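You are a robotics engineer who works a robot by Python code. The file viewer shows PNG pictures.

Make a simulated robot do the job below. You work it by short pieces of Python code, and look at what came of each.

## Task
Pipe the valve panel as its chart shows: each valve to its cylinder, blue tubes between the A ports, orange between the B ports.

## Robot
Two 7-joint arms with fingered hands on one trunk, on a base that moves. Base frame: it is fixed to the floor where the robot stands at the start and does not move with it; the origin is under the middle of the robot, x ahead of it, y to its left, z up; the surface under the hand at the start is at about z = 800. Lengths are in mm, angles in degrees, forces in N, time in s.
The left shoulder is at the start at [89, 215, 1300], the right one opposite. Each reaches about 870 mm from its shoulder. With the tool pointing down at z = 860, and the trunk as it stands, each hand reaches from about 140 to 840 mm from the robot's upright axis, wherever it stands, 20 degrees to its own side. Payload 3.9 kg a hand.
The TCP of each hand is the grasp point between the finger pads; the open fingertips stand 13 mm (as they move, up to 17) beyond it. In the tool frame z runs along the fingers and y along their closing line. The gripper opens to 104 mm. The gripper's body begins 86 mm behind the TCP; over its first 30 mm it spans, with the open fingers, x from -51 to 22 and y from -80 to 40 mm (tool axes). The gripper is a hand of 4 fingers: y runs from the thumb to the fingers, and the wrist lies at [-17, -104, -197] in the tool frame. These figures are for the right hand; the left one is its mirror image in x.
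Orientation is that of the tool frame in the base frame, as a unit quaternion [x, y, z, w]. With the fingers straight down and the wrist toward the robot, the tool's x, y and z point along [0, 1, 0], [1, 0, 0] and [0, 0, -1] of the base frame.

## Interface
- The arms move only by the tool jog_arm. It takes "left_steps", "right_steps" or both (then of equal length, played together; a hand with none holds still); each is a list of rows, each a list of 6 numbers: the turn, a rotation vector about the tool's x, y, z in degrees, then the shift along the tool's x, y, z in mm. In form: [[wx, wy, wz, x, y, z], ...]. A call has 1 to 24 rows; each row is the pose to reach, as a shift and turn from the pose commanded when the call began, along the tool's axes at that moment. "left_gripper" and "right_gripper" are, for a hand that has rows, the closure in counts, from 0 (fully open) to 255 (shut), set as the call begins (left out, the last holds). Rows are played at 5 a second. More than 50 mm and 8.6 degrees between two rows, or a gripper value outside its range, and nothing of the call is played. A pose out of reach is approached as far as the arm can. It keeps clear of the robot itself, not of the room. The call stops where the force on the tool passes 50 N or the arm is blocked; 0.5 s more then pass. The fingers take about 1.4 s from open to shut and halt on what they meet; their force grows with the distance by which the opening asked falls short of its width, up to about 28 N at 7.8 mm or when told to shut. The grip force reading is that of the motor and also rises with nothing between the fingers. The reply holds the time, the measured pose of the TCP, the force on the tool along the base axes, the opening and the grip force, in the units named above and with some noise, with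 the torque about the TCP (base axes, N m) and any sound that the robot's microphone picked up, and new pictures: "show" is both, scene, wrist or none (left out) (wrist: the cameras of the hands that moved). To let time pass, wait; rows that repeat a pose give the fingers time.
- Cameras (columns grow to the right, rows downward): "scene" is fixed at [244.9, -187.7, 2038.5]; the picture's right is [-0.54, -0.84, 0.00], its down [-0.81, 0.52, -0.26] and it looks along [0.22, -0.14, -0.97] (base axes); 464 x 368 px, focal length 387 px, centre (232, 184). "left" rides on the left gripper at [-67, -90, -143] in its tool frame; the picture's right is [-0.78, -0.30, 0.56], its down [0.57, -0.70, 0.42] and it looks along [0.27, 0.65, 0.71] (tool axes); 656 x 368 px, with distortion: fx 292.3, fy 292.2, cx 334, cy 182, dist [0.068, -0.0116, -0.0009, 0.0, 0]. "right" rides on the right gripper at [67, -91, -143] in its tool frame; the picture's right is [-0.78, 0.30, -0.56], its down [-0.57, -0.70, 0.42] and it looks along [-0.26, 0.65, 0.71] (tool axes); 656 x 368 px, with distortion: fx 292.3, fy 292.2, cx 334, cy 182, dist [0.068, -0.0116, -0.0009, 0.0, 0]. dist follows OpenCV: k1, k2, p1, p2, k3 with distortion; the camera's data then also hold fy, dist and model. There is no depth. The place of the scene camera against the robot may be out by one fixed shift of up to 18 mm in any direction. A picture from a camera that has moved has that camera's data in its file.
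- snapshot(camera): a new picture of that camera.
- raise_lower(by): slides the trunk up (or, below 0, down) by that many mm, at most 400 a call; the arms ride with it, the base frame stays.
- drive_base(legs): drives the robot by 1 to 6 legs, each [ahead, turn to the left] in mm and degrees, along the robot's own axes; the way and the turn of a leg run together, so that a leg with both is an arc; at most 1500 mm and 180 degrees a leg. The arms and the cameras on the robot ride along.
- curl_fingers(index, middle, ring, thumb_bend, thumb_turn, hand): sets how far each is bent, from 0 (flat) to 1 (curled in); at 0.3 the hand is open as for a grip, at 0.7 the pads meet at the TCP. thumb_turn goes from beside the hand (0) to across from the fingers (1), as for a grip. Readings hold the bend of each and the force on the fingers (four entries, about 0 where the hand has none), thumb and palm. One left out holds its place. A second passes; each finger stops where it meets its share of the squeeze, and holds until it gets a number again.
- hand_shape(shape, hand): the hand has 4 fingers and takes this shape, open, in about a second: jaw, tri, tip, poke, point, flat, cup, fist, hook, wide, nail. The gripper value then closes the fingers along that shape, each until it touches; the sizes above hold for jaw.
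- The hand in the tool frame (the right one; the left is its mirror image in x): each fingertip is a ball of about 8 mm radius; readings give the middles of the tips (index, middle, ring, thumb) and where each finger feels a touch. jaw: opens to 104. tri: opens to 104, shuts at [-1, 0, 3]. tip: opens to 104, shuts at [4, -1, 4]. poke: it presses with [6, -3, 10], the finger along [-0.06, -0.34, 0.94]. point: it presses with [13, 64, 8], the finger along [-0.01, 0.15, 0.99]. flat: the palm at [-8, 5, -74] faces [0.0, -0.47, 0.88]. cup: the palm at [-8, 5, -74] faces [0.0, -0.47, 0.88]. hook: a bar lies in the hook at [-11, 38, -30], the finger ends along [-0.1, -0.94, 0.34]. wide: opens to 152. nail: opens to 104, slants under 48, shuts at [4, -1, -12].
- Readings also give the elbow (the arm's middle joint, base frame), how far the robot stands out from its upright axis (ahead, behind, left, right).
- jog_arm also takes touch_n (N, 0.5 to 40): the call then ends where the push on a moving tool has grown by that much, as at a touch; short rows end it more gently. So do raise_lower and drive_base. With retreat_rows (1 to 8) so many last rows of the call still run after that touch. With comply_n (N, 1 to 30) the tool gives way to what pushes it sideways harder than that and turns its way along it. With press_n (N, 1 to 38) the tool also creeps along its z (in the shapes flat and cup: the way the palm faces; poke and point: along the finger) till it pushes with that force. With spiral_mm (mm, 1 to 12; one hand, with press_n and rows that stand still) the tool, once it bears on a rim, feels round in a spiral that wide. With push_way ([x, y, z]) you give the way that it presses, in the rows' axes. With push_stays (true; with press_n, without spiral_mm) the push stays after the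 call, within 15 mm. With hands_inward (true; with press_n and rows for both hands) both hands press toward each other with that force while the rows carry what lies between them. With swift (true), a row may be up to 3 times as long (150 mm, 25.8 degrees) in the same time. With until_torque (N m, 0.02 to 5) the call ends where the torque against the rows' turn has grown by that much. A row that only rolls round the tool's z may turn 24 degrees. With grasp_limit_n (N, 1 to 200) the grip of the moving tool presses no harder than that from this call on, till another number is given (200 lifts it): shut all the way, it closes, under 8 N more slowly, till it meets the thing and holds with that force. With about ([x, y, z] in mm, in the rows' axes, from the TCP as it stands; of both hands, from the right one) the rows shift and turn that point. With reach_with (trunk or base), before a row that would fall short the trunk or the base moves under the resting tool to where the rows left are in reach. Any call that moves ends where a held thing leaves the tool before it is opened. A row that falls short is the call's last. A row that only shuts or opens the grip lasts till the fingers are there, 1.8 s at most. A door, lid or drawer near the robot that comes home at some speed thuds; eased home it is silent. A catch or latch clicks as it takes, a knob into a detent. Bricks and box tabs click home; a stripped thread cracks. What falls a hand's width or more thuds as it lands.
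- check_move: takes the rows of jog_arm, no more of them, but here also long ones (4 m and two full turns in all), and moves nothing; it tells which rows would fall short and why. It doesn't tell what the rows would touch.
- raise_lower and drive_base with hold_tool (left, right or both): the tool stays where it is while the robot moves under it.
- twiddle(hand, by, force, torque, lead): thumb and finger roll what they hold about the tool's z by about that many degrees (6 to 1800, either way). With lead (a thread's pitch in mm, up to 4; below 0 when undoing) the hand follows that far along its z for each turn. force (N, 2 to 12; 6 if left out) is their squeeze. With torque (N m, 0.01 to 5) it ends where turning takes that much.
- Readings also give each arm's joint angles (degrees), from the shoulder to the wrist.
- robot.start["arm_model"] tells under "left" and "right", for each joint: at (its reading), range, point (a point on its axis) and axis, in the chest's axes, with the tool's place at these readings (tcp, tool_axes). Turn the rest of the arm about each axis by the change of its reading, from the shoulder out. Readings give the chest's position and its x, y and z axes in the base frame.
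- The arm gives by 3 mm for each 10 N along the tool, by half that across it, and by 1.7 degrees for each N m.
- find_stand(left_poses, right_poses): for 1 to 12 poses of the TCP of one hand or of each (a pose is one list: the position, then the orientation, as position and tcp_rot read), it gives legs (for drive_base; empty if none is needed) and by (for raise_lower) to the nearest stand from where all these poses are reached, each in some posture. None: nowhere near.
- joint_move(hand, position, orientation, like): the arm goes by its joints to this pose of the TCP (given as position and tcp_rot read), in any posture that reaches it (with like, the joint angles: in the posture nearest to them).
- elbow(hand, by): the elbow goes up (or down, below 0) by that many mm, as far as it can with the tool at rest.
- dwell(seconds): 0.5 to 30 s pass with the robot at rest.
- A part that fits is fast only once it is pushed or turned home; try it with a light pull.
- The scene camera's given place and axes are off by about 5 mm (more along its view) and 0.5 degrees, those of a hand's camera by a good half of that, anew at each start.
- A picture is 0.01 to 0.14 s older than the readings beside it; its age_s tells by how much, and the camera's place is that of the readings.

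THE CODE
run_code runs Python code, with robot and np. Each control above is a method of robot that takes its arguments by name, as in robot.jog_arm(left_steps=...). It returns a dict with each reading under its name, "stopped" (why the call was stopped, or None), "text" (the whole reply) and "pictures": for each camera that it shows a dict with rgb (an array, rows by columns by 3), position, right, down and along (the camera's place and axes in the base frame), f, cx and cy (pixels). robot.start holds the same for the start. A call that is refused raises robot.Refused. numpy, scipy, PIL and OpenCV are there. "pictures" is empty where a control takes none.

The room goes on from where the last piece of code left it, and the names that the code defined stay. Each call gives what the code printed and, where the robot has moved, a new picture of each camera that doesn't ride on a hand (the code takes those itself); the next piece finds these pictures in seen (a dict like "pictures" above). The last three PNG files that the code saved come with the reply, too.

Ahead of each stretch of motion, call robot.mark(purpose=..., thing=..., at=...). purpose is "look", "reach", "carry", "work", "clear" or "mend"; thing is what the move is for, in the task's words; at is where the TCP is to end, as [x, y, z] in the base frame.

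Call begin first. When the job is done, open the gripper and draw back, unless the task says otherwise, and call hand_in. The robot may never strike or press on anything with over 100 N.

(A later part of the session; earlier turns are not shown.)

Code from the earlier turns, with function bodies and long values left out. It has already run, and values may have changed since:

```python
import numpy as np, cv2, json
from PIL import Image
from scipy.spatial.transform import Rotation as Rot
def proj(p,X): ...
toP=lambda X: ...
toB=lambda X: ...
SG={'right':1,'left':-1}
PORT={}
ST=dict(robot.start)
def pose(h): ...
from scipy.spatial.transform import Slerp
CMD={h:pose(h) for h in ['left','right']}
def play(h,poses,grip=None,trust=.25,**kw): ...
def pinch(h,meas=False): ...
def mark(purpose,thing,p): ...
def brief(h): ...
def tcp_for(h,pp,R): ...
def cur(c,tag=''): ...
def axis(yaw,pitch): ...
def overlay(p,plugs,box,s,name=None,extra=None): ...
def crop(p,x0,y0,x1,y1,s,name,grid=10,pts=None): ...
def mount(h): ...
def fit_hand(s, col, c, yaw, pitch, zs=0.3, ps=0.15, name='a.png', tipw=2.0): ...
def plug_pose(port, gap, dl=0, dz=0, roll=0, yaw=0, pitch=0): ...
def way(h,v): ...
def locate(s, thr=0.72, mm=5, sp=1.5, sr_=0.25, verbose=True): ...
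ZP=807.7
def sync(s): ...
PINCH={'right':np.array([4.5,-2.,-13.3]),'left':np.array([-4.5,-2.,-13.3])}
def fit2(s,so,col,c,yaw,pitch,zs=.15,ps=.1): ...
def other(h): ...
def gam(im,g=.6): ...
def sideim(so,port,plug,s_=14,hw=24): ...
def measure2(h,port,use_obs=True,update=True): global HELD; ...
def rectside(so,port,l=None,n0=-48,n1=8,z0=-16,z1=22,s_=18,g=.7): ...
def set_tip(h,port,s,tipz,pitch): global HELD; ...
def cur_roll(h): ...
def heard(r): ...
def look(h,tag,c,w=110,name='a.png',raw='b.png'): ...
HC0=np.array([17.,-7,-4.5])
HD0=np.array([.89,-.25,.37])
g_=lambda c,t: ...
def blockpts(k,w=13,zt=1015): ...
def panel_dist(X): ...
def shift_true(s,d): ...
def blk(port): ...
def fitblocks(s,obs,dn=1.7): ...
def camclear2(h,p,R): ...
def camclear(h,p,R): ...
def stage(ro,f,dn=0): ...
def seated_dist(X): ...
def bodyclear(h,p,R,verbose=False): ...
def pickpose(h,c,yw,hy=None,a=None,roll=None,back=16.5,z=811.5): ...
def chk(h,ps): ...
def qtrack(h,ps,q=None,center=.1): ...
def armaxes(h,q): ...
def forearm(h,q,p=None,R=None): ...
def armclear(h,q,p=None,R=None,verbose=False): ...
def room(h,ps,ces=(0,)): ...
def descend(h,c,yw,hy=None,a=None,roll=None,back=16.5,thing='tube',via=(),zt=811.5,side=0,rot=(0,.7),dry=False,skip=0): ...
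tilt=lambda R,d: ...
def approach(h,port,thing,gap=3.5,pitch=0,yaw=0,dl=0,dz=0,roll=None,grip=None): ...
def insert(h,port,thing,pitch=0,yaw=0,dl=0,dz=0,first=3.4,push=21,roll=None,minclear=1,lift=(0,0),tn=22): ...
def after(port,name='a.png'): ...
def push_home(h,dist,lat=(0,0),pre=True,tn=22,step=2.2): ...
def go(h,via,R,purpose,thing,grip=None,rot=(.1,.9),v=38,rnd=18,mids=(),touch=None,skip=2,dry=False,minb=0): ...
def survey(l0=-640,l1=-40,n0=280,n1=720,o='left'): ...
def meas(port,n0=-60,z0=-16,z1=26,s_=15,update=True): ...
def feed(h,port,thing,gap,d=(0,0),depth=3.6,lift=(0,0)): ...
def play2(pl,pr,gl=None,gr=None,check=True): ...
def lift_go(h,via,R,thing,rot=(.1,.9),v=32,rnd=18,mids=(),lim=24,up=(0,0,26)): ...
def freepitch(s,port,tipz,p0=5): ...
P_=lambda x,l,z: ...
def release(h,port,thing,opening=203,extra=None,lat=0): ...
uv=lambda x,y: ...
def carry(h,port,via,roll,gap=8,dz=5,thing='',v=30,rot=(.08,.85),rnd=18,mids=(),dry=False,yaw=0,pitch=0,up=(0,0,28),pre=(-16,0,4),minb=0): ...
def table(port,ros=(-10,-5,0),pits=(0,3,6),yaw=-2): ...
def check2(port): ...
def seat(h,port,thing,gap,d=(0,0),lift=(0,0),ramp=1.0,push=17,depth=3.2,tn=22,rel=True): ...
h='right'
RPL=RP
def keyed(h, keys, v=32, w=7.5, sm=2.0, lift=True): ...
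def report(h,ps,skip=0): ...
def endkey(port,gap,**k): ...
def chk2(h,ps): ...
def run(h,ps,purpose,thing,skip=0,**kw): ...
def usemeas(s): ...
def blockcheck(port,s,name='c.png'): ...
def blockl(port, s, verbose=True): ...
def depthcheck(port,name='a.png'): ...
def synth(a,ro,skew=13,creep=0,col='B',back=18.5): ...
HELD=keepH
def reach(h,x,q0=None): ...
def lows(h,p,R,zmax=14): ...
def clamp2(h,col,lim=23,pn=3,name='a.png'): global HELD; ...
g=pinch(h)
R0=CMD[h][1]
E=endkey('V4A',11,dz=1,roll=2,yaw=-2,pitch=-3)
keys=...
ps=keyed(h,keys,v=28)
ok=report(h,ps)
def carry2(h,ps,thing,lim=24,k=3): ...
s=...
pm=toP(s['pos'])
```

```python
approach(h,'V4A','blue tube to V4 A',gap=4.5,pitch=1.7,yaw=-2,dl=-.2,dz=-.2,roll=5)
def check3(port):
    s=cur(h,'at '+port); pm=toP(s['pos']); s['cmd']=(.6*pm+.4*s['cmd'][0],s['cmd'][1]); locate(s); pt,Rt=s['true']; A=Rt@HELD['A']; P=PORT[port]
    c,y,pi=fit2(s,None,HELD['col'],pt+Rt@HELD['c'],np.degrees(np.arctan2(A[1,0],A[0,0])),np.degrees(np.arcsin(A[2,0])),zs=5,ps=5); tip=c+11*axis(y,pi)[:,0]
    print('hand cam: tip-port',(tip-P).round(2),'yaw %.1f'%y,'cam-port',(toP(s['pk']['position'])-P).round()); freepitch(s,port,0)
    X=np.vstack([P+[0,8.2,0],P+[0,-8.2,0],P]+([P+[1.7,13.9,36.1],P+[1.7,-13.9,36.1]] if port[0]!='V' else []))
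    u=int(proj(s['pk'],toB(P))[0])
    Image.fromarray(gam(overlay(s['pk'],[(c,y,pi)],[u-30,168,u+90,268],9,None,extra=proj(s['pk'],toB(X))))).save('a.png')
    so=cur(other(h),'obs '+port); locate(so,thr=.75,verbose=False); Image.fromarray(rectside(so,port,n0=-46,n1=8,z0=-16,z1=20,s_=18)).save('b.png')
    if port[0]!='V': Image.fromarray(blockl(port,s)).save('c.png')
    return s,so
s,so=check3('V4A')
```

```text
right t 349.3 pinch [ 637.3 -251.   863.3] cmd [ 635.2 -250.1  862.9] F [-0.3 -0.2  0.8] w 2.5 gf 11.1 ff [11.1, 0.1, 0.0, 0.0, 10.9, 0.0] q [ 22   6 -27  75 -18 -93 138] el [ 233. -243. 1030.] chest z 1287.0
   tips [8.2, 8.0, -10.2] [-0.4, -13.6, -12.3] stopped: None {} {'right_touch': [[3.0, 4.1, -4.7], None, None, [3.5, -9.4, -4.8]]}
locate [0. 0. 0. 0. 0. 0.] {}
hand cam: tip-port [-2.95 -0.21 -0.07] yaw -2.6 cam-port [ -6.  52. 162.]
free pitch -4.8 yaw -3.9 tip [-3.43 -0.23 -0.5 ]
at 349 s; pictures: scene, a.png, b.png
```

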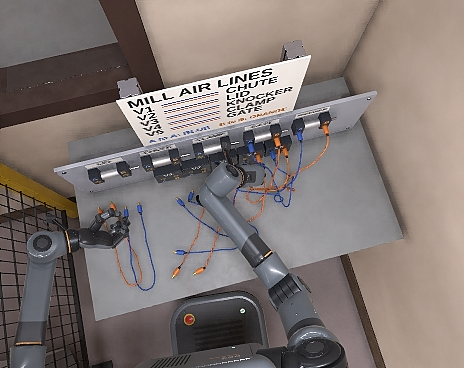

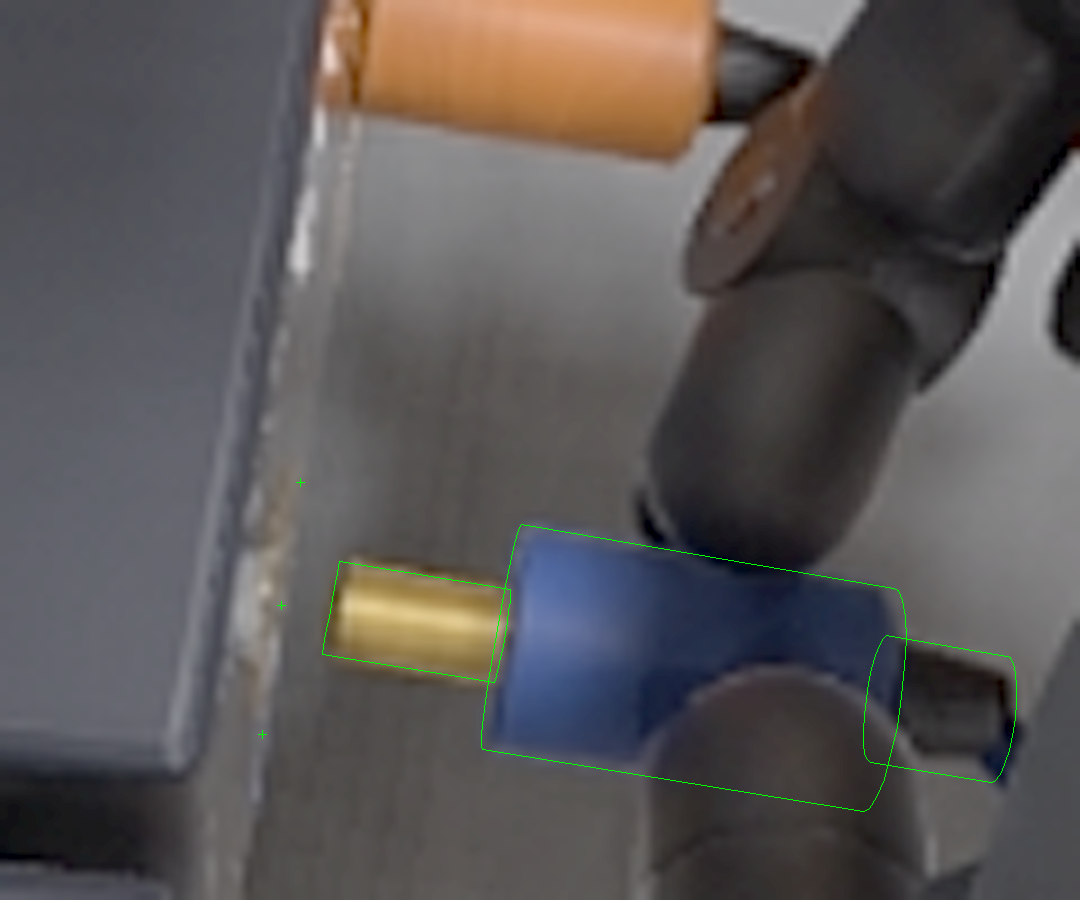

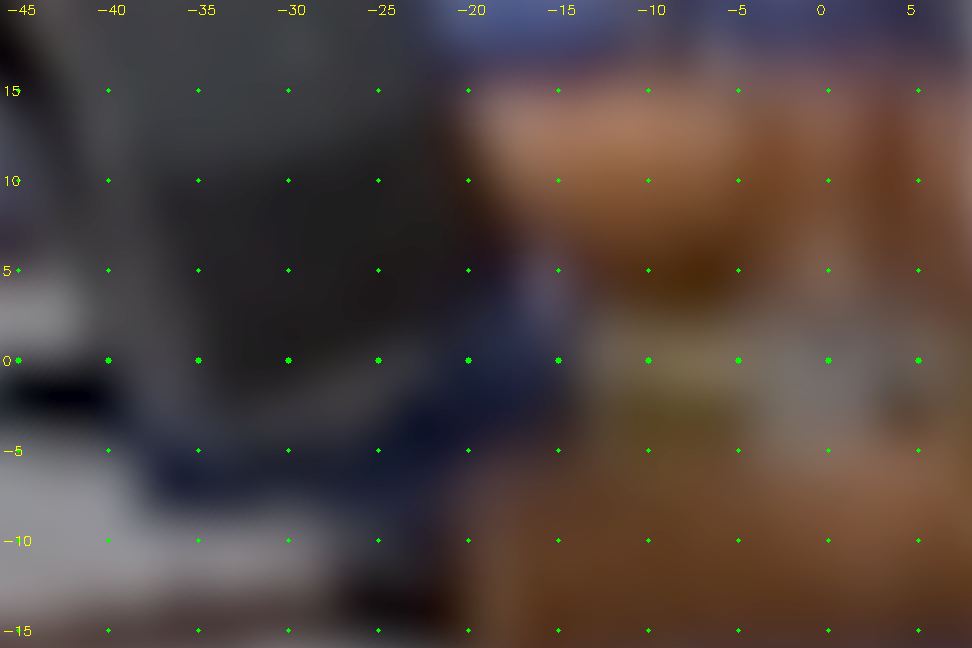

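```python
def seat2(h,port,thing,gap,d=(0,0),lift=(0,0),ramp=1.2,push=16,depth=3.2,tn=22,lim=2.7):
    F0=toP(ST[h+'_ft_force']); p,R=CMD[h]; o=np.array([0,d[0],d[1]]); mark('work',thing,p+[gap+11,d[0],d[1]])
    xs=np.linspace(0,gap+depth,int(np.ceil((gap+depth)/2.0))+1)[1:]
    r=play(h,[(p+o+[x,0,0],R) for x in xs],touch_n=5,trust=0); F=toP(ST[h+'_ft_force']); print('fed F',F.round(1),r['stopped'],'thumb',ST[h+'_fingertips'][3])
    if r['stopped'] or F[0]-.5*F0[0]<-lim: brief(h); return False
    return push2(h,port,thing,lift,ramp,push,tn)
def push2(h,port,thing,lift=(0,0),ramp=1.2,push=16,tn=22):
    p,R=CMD[h]; xs=np.r_[([.7] if abs(lift[1])>1 else []),np.arange(2.3,push,2.3),push,push]
    ps=[(p+[x,lift[0]+ramp*min(1,x/10),lift[1]],R) for x in xs]
    r=play(h,ps,touch_n=tn,trust=0)
    if not r['stopped']: CMD[h]=ps[-1]
    brief(h); print('HEARD',heard(r),'moved',(pose(h)[0]-p).round(1))
    if heard(r)=='snap': return release(h,port,thing,lat=-ramp)
    return False
ok=seat2(h,'V4A','blue tube into V4 A',3.3,d=(-.4,.5),lift=(0,1.5)); print(ok)
s,so=after('V4A')
```

```text
fed F [-0.6  1.9 -1.2] None thumb [-0.9, -14.3, -12.1]
right t 352.9 pinch [ 654.7 -252.1  865.4] cmd [ 657.7 -249.3  864.9] F [-9.9 -1.2  1. ] w 1.4 gf 24.3 ff [22.4, 0.1, 0.1, 0.0, 21.1, 0.1] q [ 26   5 -26  70 -17 -92 138] el [ 250. -239. 1038.] chest z 1288.3
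   tips [8.3, 7.8, -9.8] [-2.7, -14.1, -12.3] stopped: None {} {'right_touch': [[2.8, 4.1, -2.5], None, None, [-1.0, -9.4, -3.6]]}
HEARD None moved [12.9 -1.5  2. ]
False
at 353 s; pictures: scene, a.png
```

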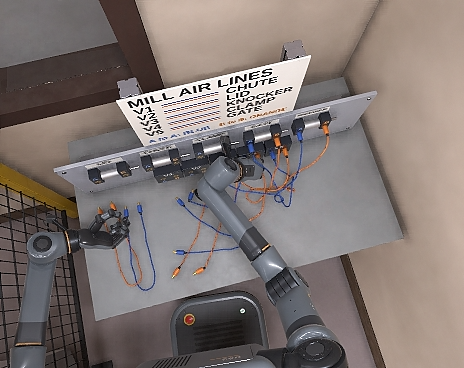

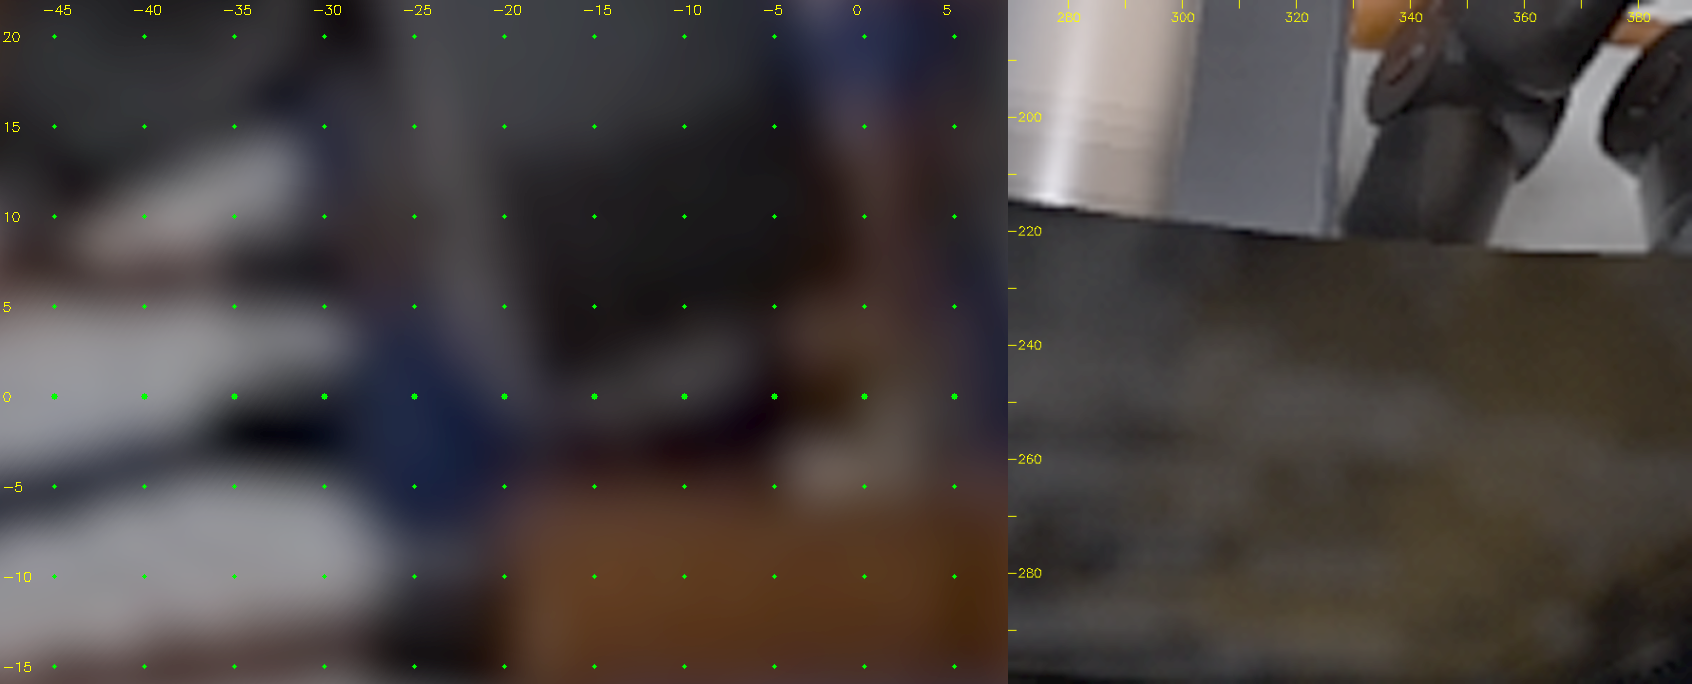

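```python
def regrip(h,port,thing,back=7,dz=0,dl=0,unload=None,push=12.5):
    p,R=CMD[h]; pm=pose(h)[0]; un=(p[0]-pm[0]+1) if unload is None else unload
    mark('work',thing,pm+[0,0,0]); p=p-[un,0,0]
    play(h,[(p+[un/2,0,0],R),(p,R)],trust=0)
    play(h,[(p,R),(p+np.array([-back,dl,dz])*.4,R),(p+[-back,dl,dz],R)],grip=210,trust=0); brief(h)
regrip(h,'V4A','blue tube into V4 A',back=7,dz=-3,dl=0,unload=4.5)
s,so=after('V4A')
```

```text
right t 356.0 pinch [ 647.8 -249.   861.7] cmd [ 646.2 -249.3  861.9] F [-1.8  1.8  1.9] w 19.7 gf 0.0 ff [3.1, 0.0, 0.0, 0.1, 0.1, 0.0] q [ 24   6 -27  72 -17 -93 139] el [ 243. -244. 1037.] chest z 1288.9
   tips [9.0, 15.6, -12.0] [0.2, -17.4, -12.5] stopped: None {} {'right_touch': [[12.7, 38.6, -12.8], None, None, None]}
at 356 s; pictures: scene, a.png
```

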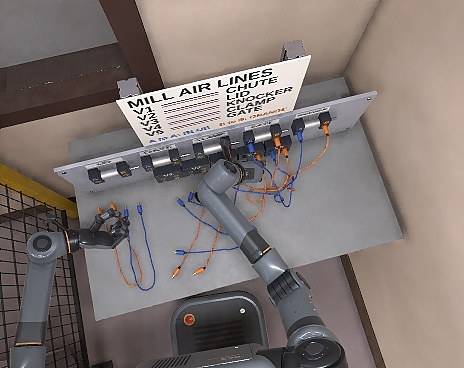

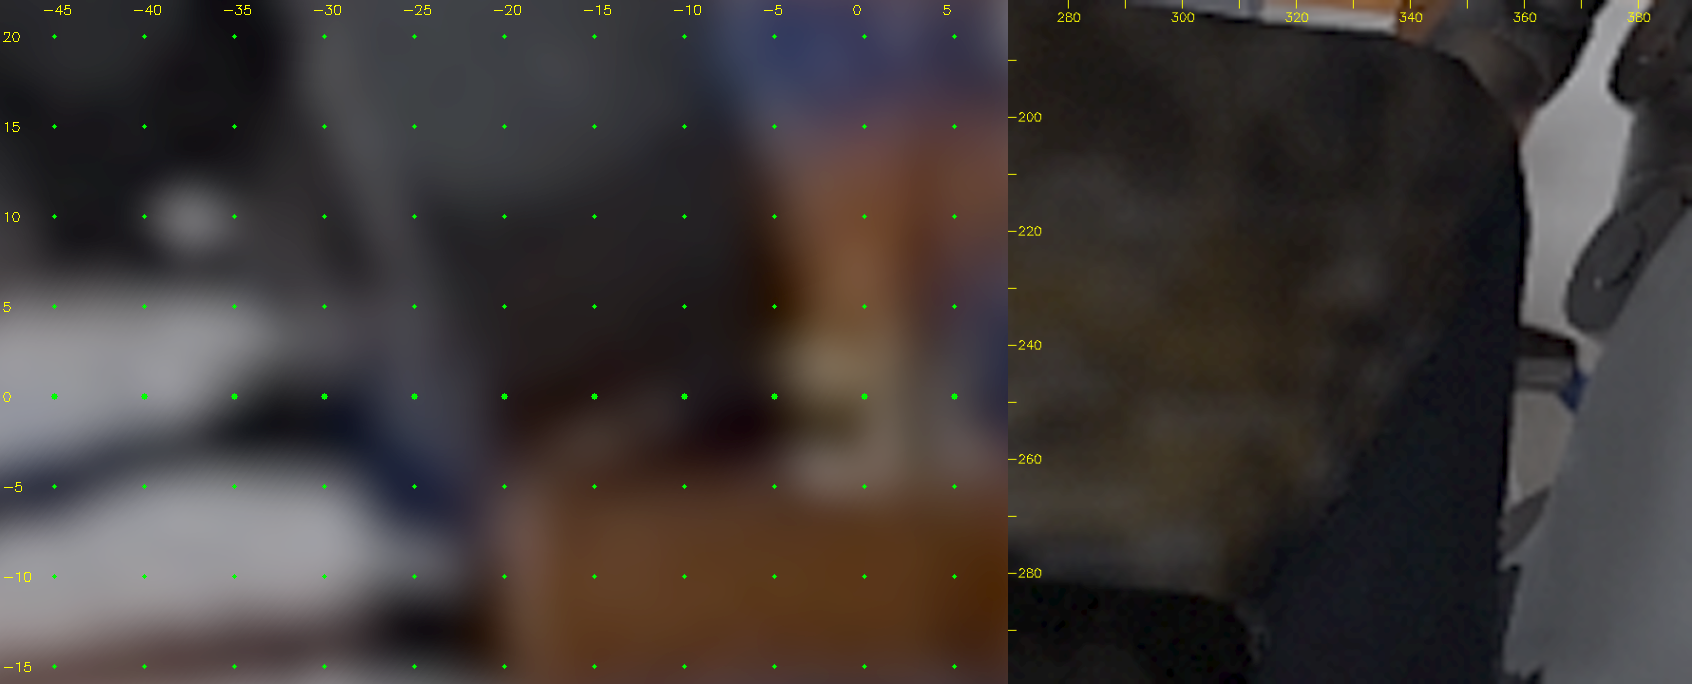

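```python
p,R=CMD[h]; p=p+[-2.5,-.5,0]; print([round(camclear(h,p+[x,0,0],R),1) for x in(0,4,8,12)])
r=play(h,[(p,R)],grip=255,grasp_limit_n=24,trust=0); brief(h)
ps=[(p+[x,.8*min(1,x/8),min(1,x/3)*.8],R) for x in(2.2,4.4,6.6,8.8,11,13,14.5,14.5)]
r=play(h,ps,touch_n=21,trust=0)
if not r['stopped']: CMD[h]=ps[-1]
brief(h); hd=heard(r); print(hd,(pose(h)[0]-p).round(1))
if hd=='snap': print(release(h,'V4A','blue tube in V4 A',opening=208))
s,so=after('V4A')
```

```text
[np.float64(-0.2), np.float64(-0.2), np.float64(-0.2), np.float64(-0.2)]
right t 356.7 pinch [ 646.  -251.   861.7] cmd [ 643.7 -249.8  861.9] F [ 0.3 -0.5 -0.3] w 9.5 gf 1.3 ff [1.2, 0.0, 0.0, 0.0, 0.8, 0.0] q [ 24   6 -27  72 -17 -93 139] el [ 242. -247. 1034.] chest z 1288.8
   tips [7.8, 9.8, -11.1] [0.5, -14.0, -13.0] stopped: None {} {'right_touch': [[5.5, 5.7, -7.7], None, None, [0.9, -7.3, -9.0]]}
right t 358.8 pinch [ 655.5 -250.4  863.3] cmd [ 658.2 -249.   862.7] F [-12.   -0.1   2.2] w 5.5 gf 20.6 ff [17.3, 0.1, 0.0, 0.1, 17.6, 0.0] q [ 26   6 -27  70 -16 -92 139] el [ 250. -246. 1039.] chest z 1288.7
   tips [7.2, 9.2, -11.2] [-2.3, -12.5, -13.6] stopped: None {} {'right_touch': [[3.3, 3.7, -4.6], None, None, [0.8, -8.1, -6.6]]}
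None [11.7 -0.5  1.4]
at 359 s; pictures: scene, a.png
```

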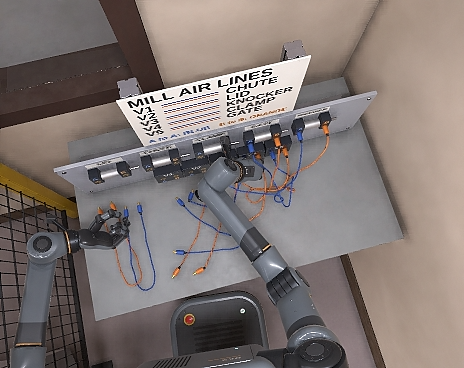

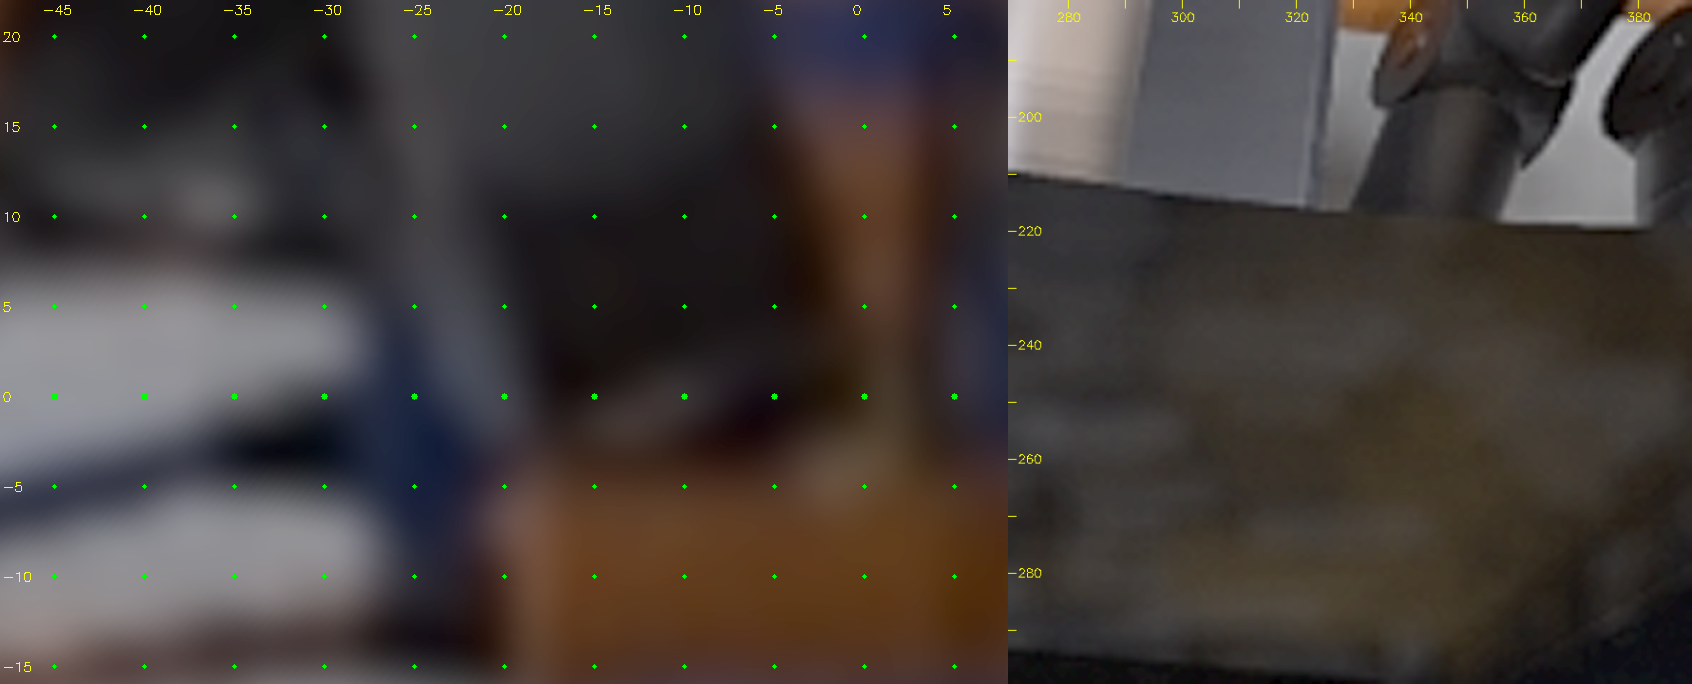

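```python
regrip(h,'V4A','blue tube into V4 A',back=8.5,dz=-.8,dl=-.8,unload=4.5)
p,R=CMD[h]
r=play(h,[(p,R)],grip=255,grasp_limit_n=26,trust=0); brief(h)
r=play(h,[(p,R)]*3,press_n=4,push_way=way(h,[1,0,0])); brief(h)
s,so=after('V4A')
```

```text
right t 361.8 pinch [ 645.9 -249.8  862.7] cmd [ 645.2 -249.8  861.9] F [0.1 3.9 2.3] w 19.5 gf 0.1 ff [4.0, 0.0, 0.1, 0.1, 0.0, 0.1] q [ 24   6 -27  72 -17 -93 139] el [ 241. -245. 1035.] chest z 1289.4
   tips [8.4, 15.7, -11.9] [-0.2, -17.6, -13.4] stopped: None {} {'right_touch': [[14.1, 37.9, -11.5], None, None, None]}
right t 363.3 pinch [ 646.6 -252.   861.5] cmd [ 645.2 -249.8  861.9] F [-0.3 -2.   0.3] w 6.5 gf 14.4 ff [12.8, 0.1, 0.0, 0.0, 10.9, 0.0] q [ 24   6 -27  72 -17 -93 139] el [ 240. -244. 1035.] chest z 1288.6
   tips [7.8, 8.0, -12.2] [0.4, -14.6, -13.5] stopped: None {} {'right_touch': [[3.8, 2.5, -4.9], None, None, [2.9, -10.0, -5.4]]}
right t 364.4 pinch [ 646.5 -250.7  861.7] cmd [ 646.5 -250.7  861.7] F [-3.4 -1.3 -1. ] w 6.4 gf 25.7 ff [19.9, 0.1, 0.0, 0.1, 19.0, 0.0] q [ 24   6 -27  72 -17 -93 139] el [ 242. -246. 1035.] chest z 1288.6
   tips [7.8, 8.0, -12.2] [0.4, -14.6, -13.5] stopped: None {} {'right_touch': [[2.7, 3.5, -4.8], None, None, [3.3, -9.3, -6.1]]}
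at 364 s; pictures: scene, a.png
```

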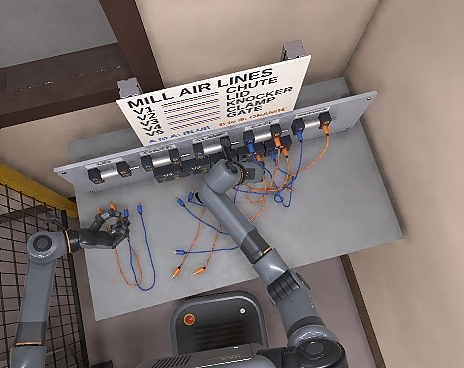

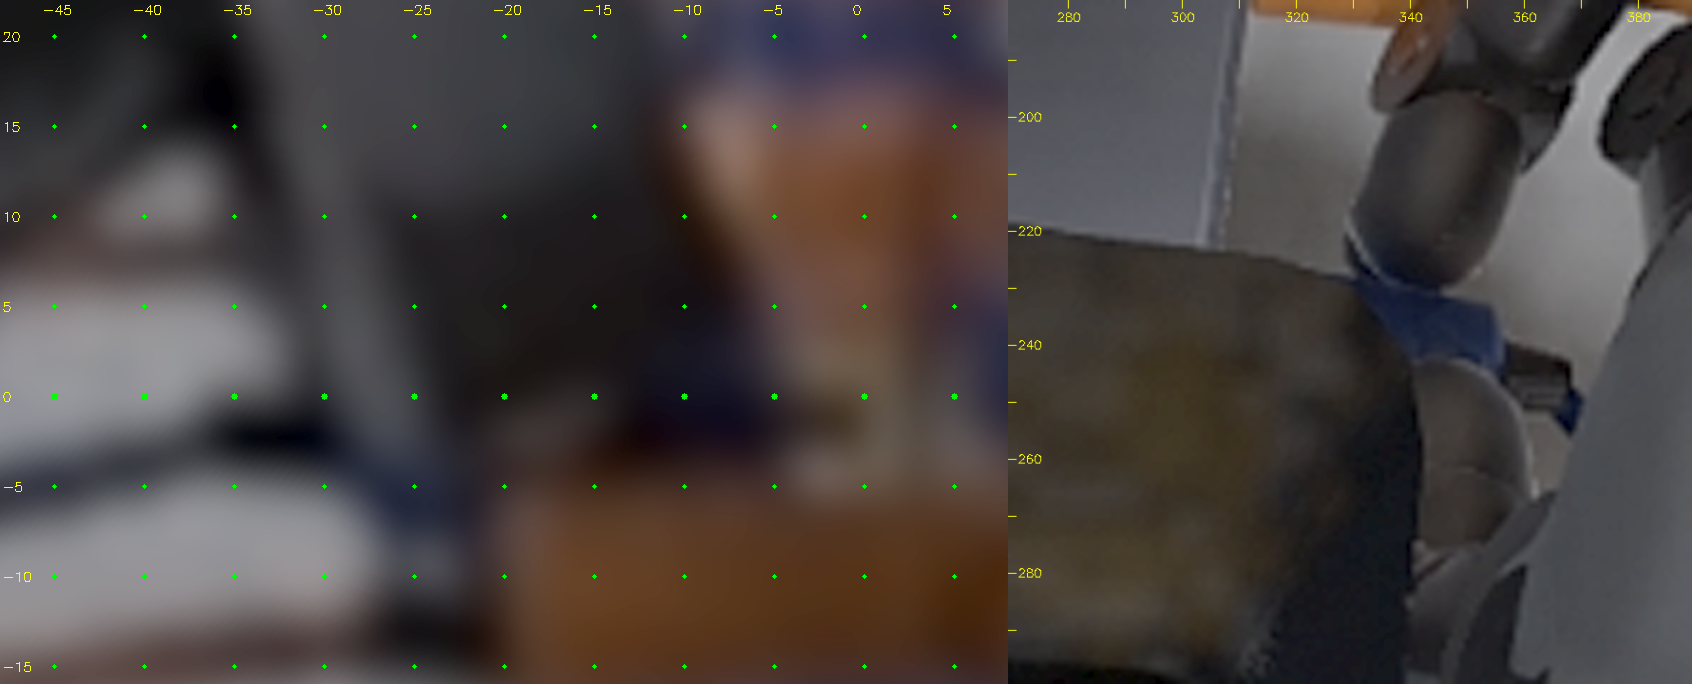

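```python
p,R=CMD[h]
ps=[(p+[x,-.3,1.3],R) for x in(1,3.3,5.6,7.9,10.2,12.5,14.5,14.5)]
r=play(h,ps,touch_n=21,trust=0)
if not r['stopped']: CMD[h]=ps[-1]
brief(h); hd=heard(r); print(hd,(pose(h)[0]-p).round(1))
if hd=='snap': print(release(h,'V4A','blue tube in V4 A',opening=210))
s,so=after('V4A')
```

```text
right t 366.4 pinch [ 654.4 -252.8  863.3] cmd [ 661. -251.  863.] F [-12.1  -0.3   2.8] w 6.1 gf 25.9 ff [21.9, 0.0, 0.0, 0.0, 22.3, 0.1] q [ 26   6 -26  69 -16 -91 139] el [ 252. -240. 1042.] chest z 1288.1
   tips [7.8, 8.0, -12.2] [-2.6, -13.4, -14.1] stopped: None {} {'right_touch': [[2.7, 3.2, -4.4], None, None, [0.9, -10.0, -5.4]]}
None [ 7.9 -2.1  1.6]
at 367 s; pictures: scene, a.png
```

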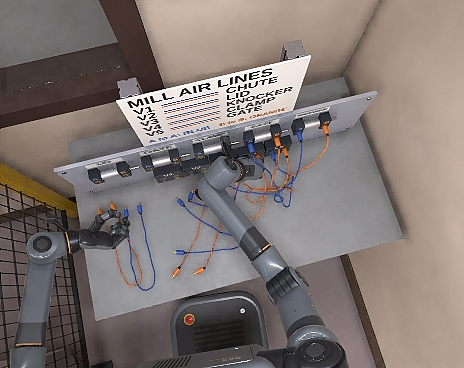

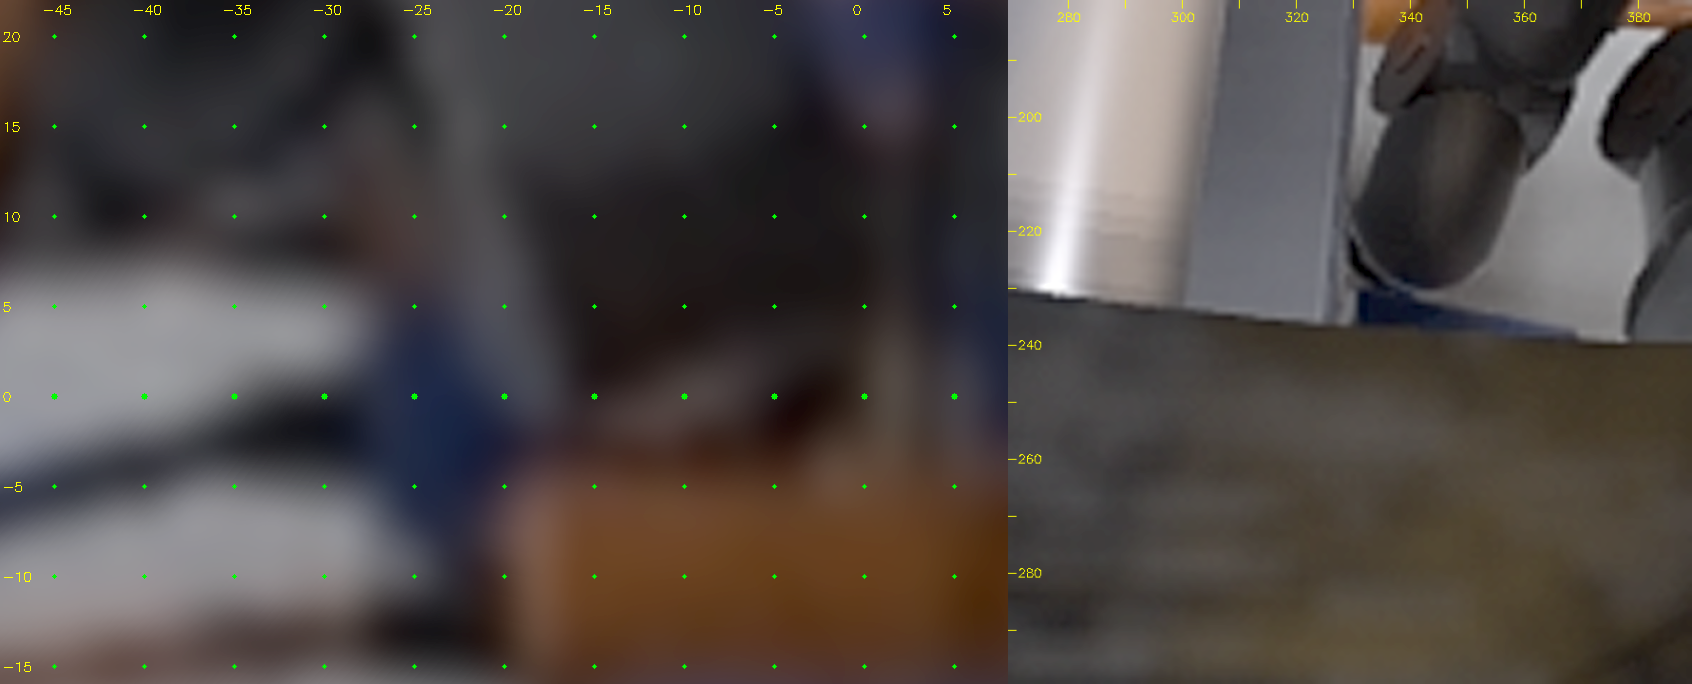

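```python
print(toP(ST['right_wrist_torque']),toP(ST['right_ft_force']))
pm,Rm=pose(h); P=PORT['V4A']; print('cam',camclear(h,pm,Rm)); bodyclear(h,pm,Rm,True)
R=CMD[h][1]
for pit in(0,3):
  for ro in(0,-3):
    for x in(-36,-29):
        Rr=axis(0,pit)@Rot.from_euler('x',ro,degrees=True).as_matrix()@R; p=tcp_for(h,P+[x,-1.5,1.8],Rr); print(pit,ro,x,end=' '); bodyclear(h,p,Rr,True)
for t in ST['right_fingertips']: print((pm+Rm@np.array(t)-P).round(1))
for t in ST['right_touch']: print(None if t is None else (pm+Rm@np.array(t)-P).round(1))
Image.fromarray(gam(cv2.resize(s['p']['rgb'],None,fx=2,fy=2,interpolation=cv2.INTER_CUBIC),.7)).save('c.png')
```

```text
[-0.  -0.3  0.2] [-12.1  -0.3   2.8]
cam 1.3795845370343613
plugs iDIP 0 | panel thIP 2 | bench rPIP 53 | cam-plugs 33 cam-panel 1 wrist [ 583. -161. 1040.]
0 0 -36 plugs iDIP 6 | panel thIP 26 | bench rPIP 49 | cam-plugs 28 cam-panel 4 wrist [ 561. -158. 1036.]
0 0 -29 plugs iDIP 4 | panel thIP 19 | bench rPIP 49 | cam-plugs 28 cam-panel -2 wrist [ 568. -158. 1036.]
0 -3 -36 plugs iDIP 7 | panel thIP 26 | bench rPIP 50 | cam-plugs 26 cam-panel 3 wrist [ 561. -149. 1031.]
0 -3 -29 plugs iDIP 4 | panel thIP 19 | bench rPIP 50 | cam-plugs 26 cam-panel -1 wrist [ 568. -149. 1031.]
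3 0 -36 plugs iDIP 6 | panel thIP 27 | bench rPIP 47 | cam-plugs 29 cam-panel 12 wrist [ 552. -158. 1033.]
3 0 -29 plugs iDIP 4 | panel thIP 20 | bench rPIP 47 | cam-plugs 29 cam-panel 6 wrist [ 559. -158. 1033.]
3 -3 -36 plugs iDIP 7 | panel thIP 27 | bench rPIP 48 | cam-plugs 27 cam-panel 12 wrist [ 552. -149. 1027.]
3 -3 -29 plugs iDIP 4 | panel thIP 20 | bench rPIP 48 | cam-plugs 27 cam-panel 5 wrist [ 559. -149. 1027.]
[-11.5 -14.3   4. ]
[-45.3  -1.6  40.3]
[-63.2   6.1  38.7]
[-15.7   9.1   5.7]
[-11.3  -7.7  -4.2]
None
None
[-9.8  5.3 -1.5]
at 367 s; pictures: c.png
```

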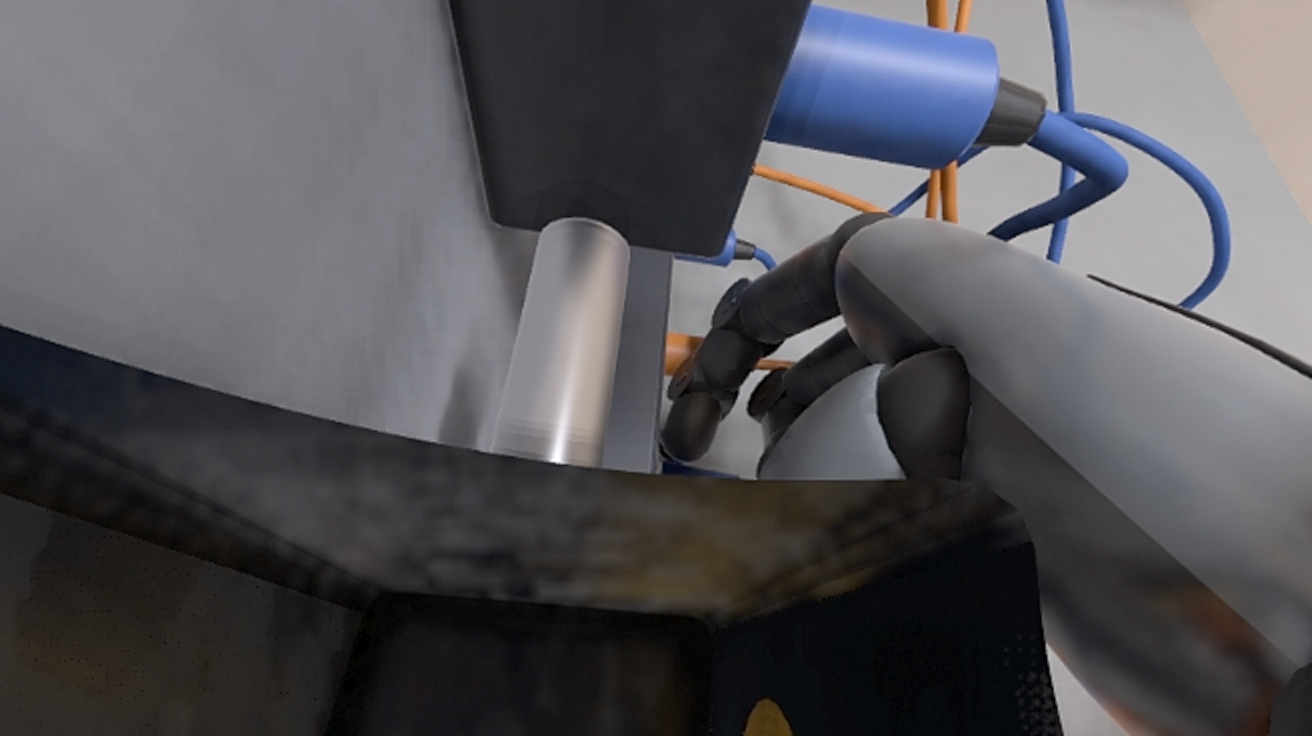

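```python
p,R=CMD[h]; pm=pose(h)[0]
mark('work','blue tube into V4 A',pm)
p0=p-[7,0,0]; play(h,[(p-[3.5,0,0],R),(p0,R)],trust=0)
off=pose(h)[0]-p0; print('off',off.round(1))
Rr=axis(0,3)@R; p1=tcp_for(h,P+[-37.5,-1.2,1.8],Rr)
sl=Slerp([0,1],Rot.from_matrix([R,Rr]))
ps=[(p0,R)]+[(p0+(p1-p0)*[f,f,f*f],sl(f).as_matrix()) for f in(.25,.55,.85,1)]
play(h,ps,grip=210,trust=0); brief(h)
s,so=after('V4A')
```

```text
off [ 2.1 -0.8  0.2]
right t 369.5 pinch [ 629.6 -250.2  859.6] cmd [ 629.1 -250.1  859.6] F [0.1 1.1 1. ] w 20.7 gf 0.1 ff [0.0, 0.1, 0.0, 0.0, 0.0, 0.0] q [ 19   6 -27  78 -20 -91 140] el [ 217. -248. 1024.] chest z 1289.0
   tips [9.3, 18.1, -11.7] [-0.7, -18.0, -13.0] stopped: None {} {}
at 370 s; pictures: scene, a.png
```

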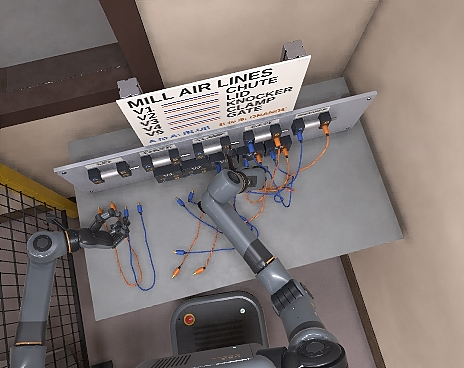

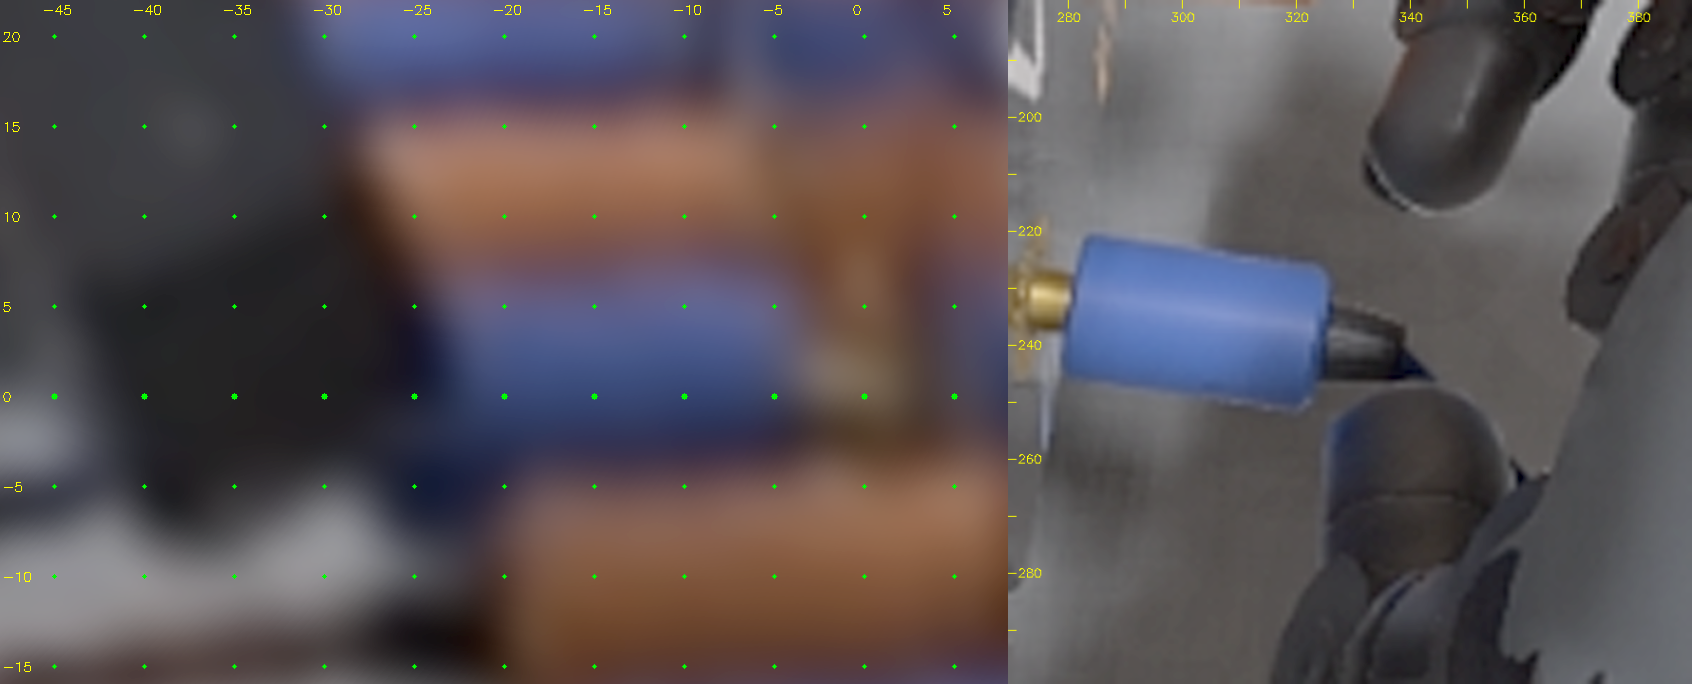

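```python
pm=toP(s['pos']); s['cmd']=(.6*pm+.4*s['cmd'][0],s['cmd'][1]); locate(s); pt,Rt=s['true']
c,y,pi=fit2(s,None,'B',P+[-3.3,0,-.3],0,3,zs=5,ps=5); rear=c-33*axis(y,pi)[:,0]; mid=pt+Rt@np.array([4.3,-.6,-12.4]); print((c-P).round(1),round(y,1),'neck',(rear-P).round(1),'fingers mid',(mid-P).round(1))
p,R=CMD[h]; dl=np.clip(rear[1]-mid[1],-2.5,2.5); p=p+[-.8,dl,-.3]
r=play(h,[(p,R)],trust=0)
r=play(h,[(p,R)],grip=246,grasp_limit_n=14,trust=0); brief(h)
s=cur(h,'neck'); Image.fromarray(gam(crop(s['p'],265,180,385,300,7,None))).save('a.png')
```

```text
locate [0. 0. 0. 0. 0. 0.] {}
[-3.4  0.3 -0.3] -2.7 neck [-36.4   1.8  -2. ] fingers mid [-37.3  -2.4   0.7]
right t 371.3 pinch [ 629.5 -247.1  859.1] cmd [ 628.3 -247.6  859.3] F [-0.4 -0.5  0.1] w 4.4 gf 0.0 ff [0.0, 0.0, 0.1, 0.0, 0.1, 0.0] q [ 19   6 -28  77 -20 -91 141] el [ 216. -247. 1024.] chest z 1289.0
   tips [7.6, 8.6, -11.9] [0.2, -11.3, -13.6] stopped: None {} {}
at 371 s; pictures: scene, a.png
```

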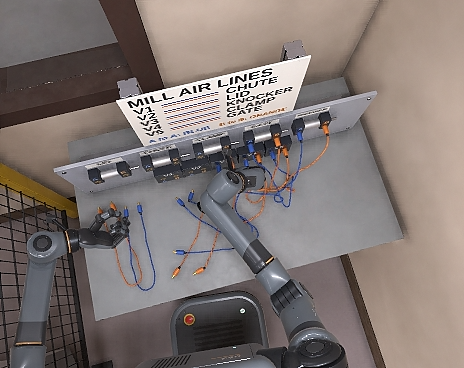

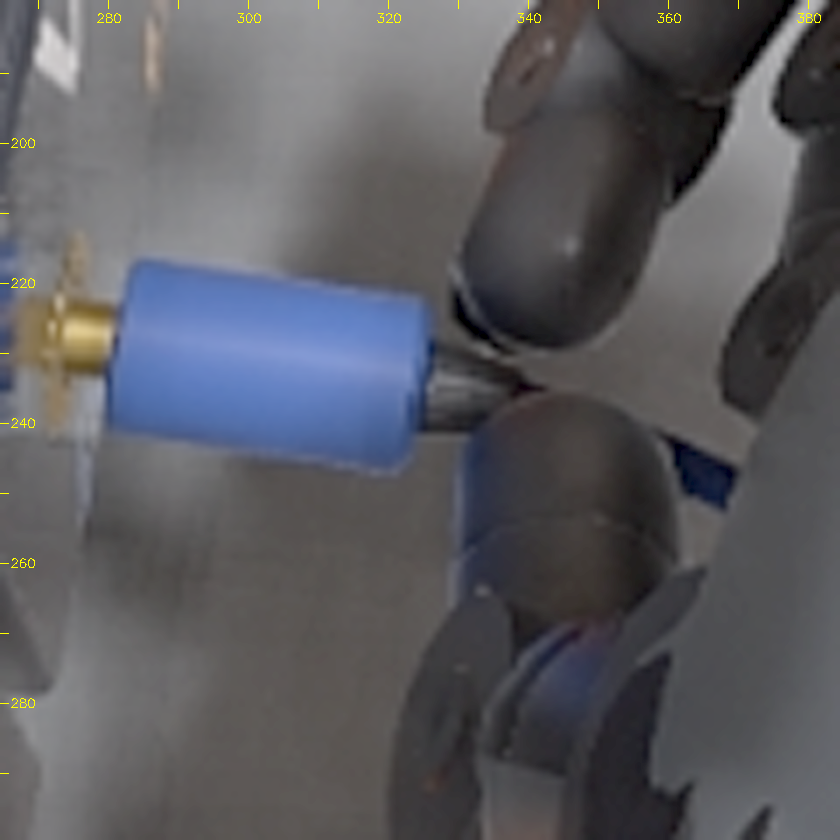

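```python
p,R=CMD[h]
ps=[(p+[x,-.9*min(1,x/6),.8*min(1,x/6)],R) for x in(2.3,4.6,6.9,9.2,11.5,13.8,16,17.5,17.5)]
r=play(h,ps,touch_n=24,trust=0)
if not r['stopped']: CMD[h]=ps[-1]
brief(h); hd=heard(r); print(hd,(pose(h)[0]-p).round(1))
s,so=after('V4A')
```

```text
right t 373.6 pinch [ 639.2 -249.9  859.8] cmd [ 645.8 -248.5  860.1] F [-14.8  -0.4   0.3] w 5.1 gf 5.2 ff [7.0, 0.0, 0.0, 0.0, 14.0, 0.1] q [ 21   6 -27  74 -19 -90 141] el [ 232. -243. 1029.] chest z 1289.0
   tips [7.6, 8.6, -11.9] [-4.0, -10.7, -14.3] stopped: None {} {'right_touch': [[4.1, 4.0, -6.7], None, None, [0.3, -5.8, -6.1]]}
None [10.8 -2.2  0.6]
at 374 s; pictures: scene, a.png
```

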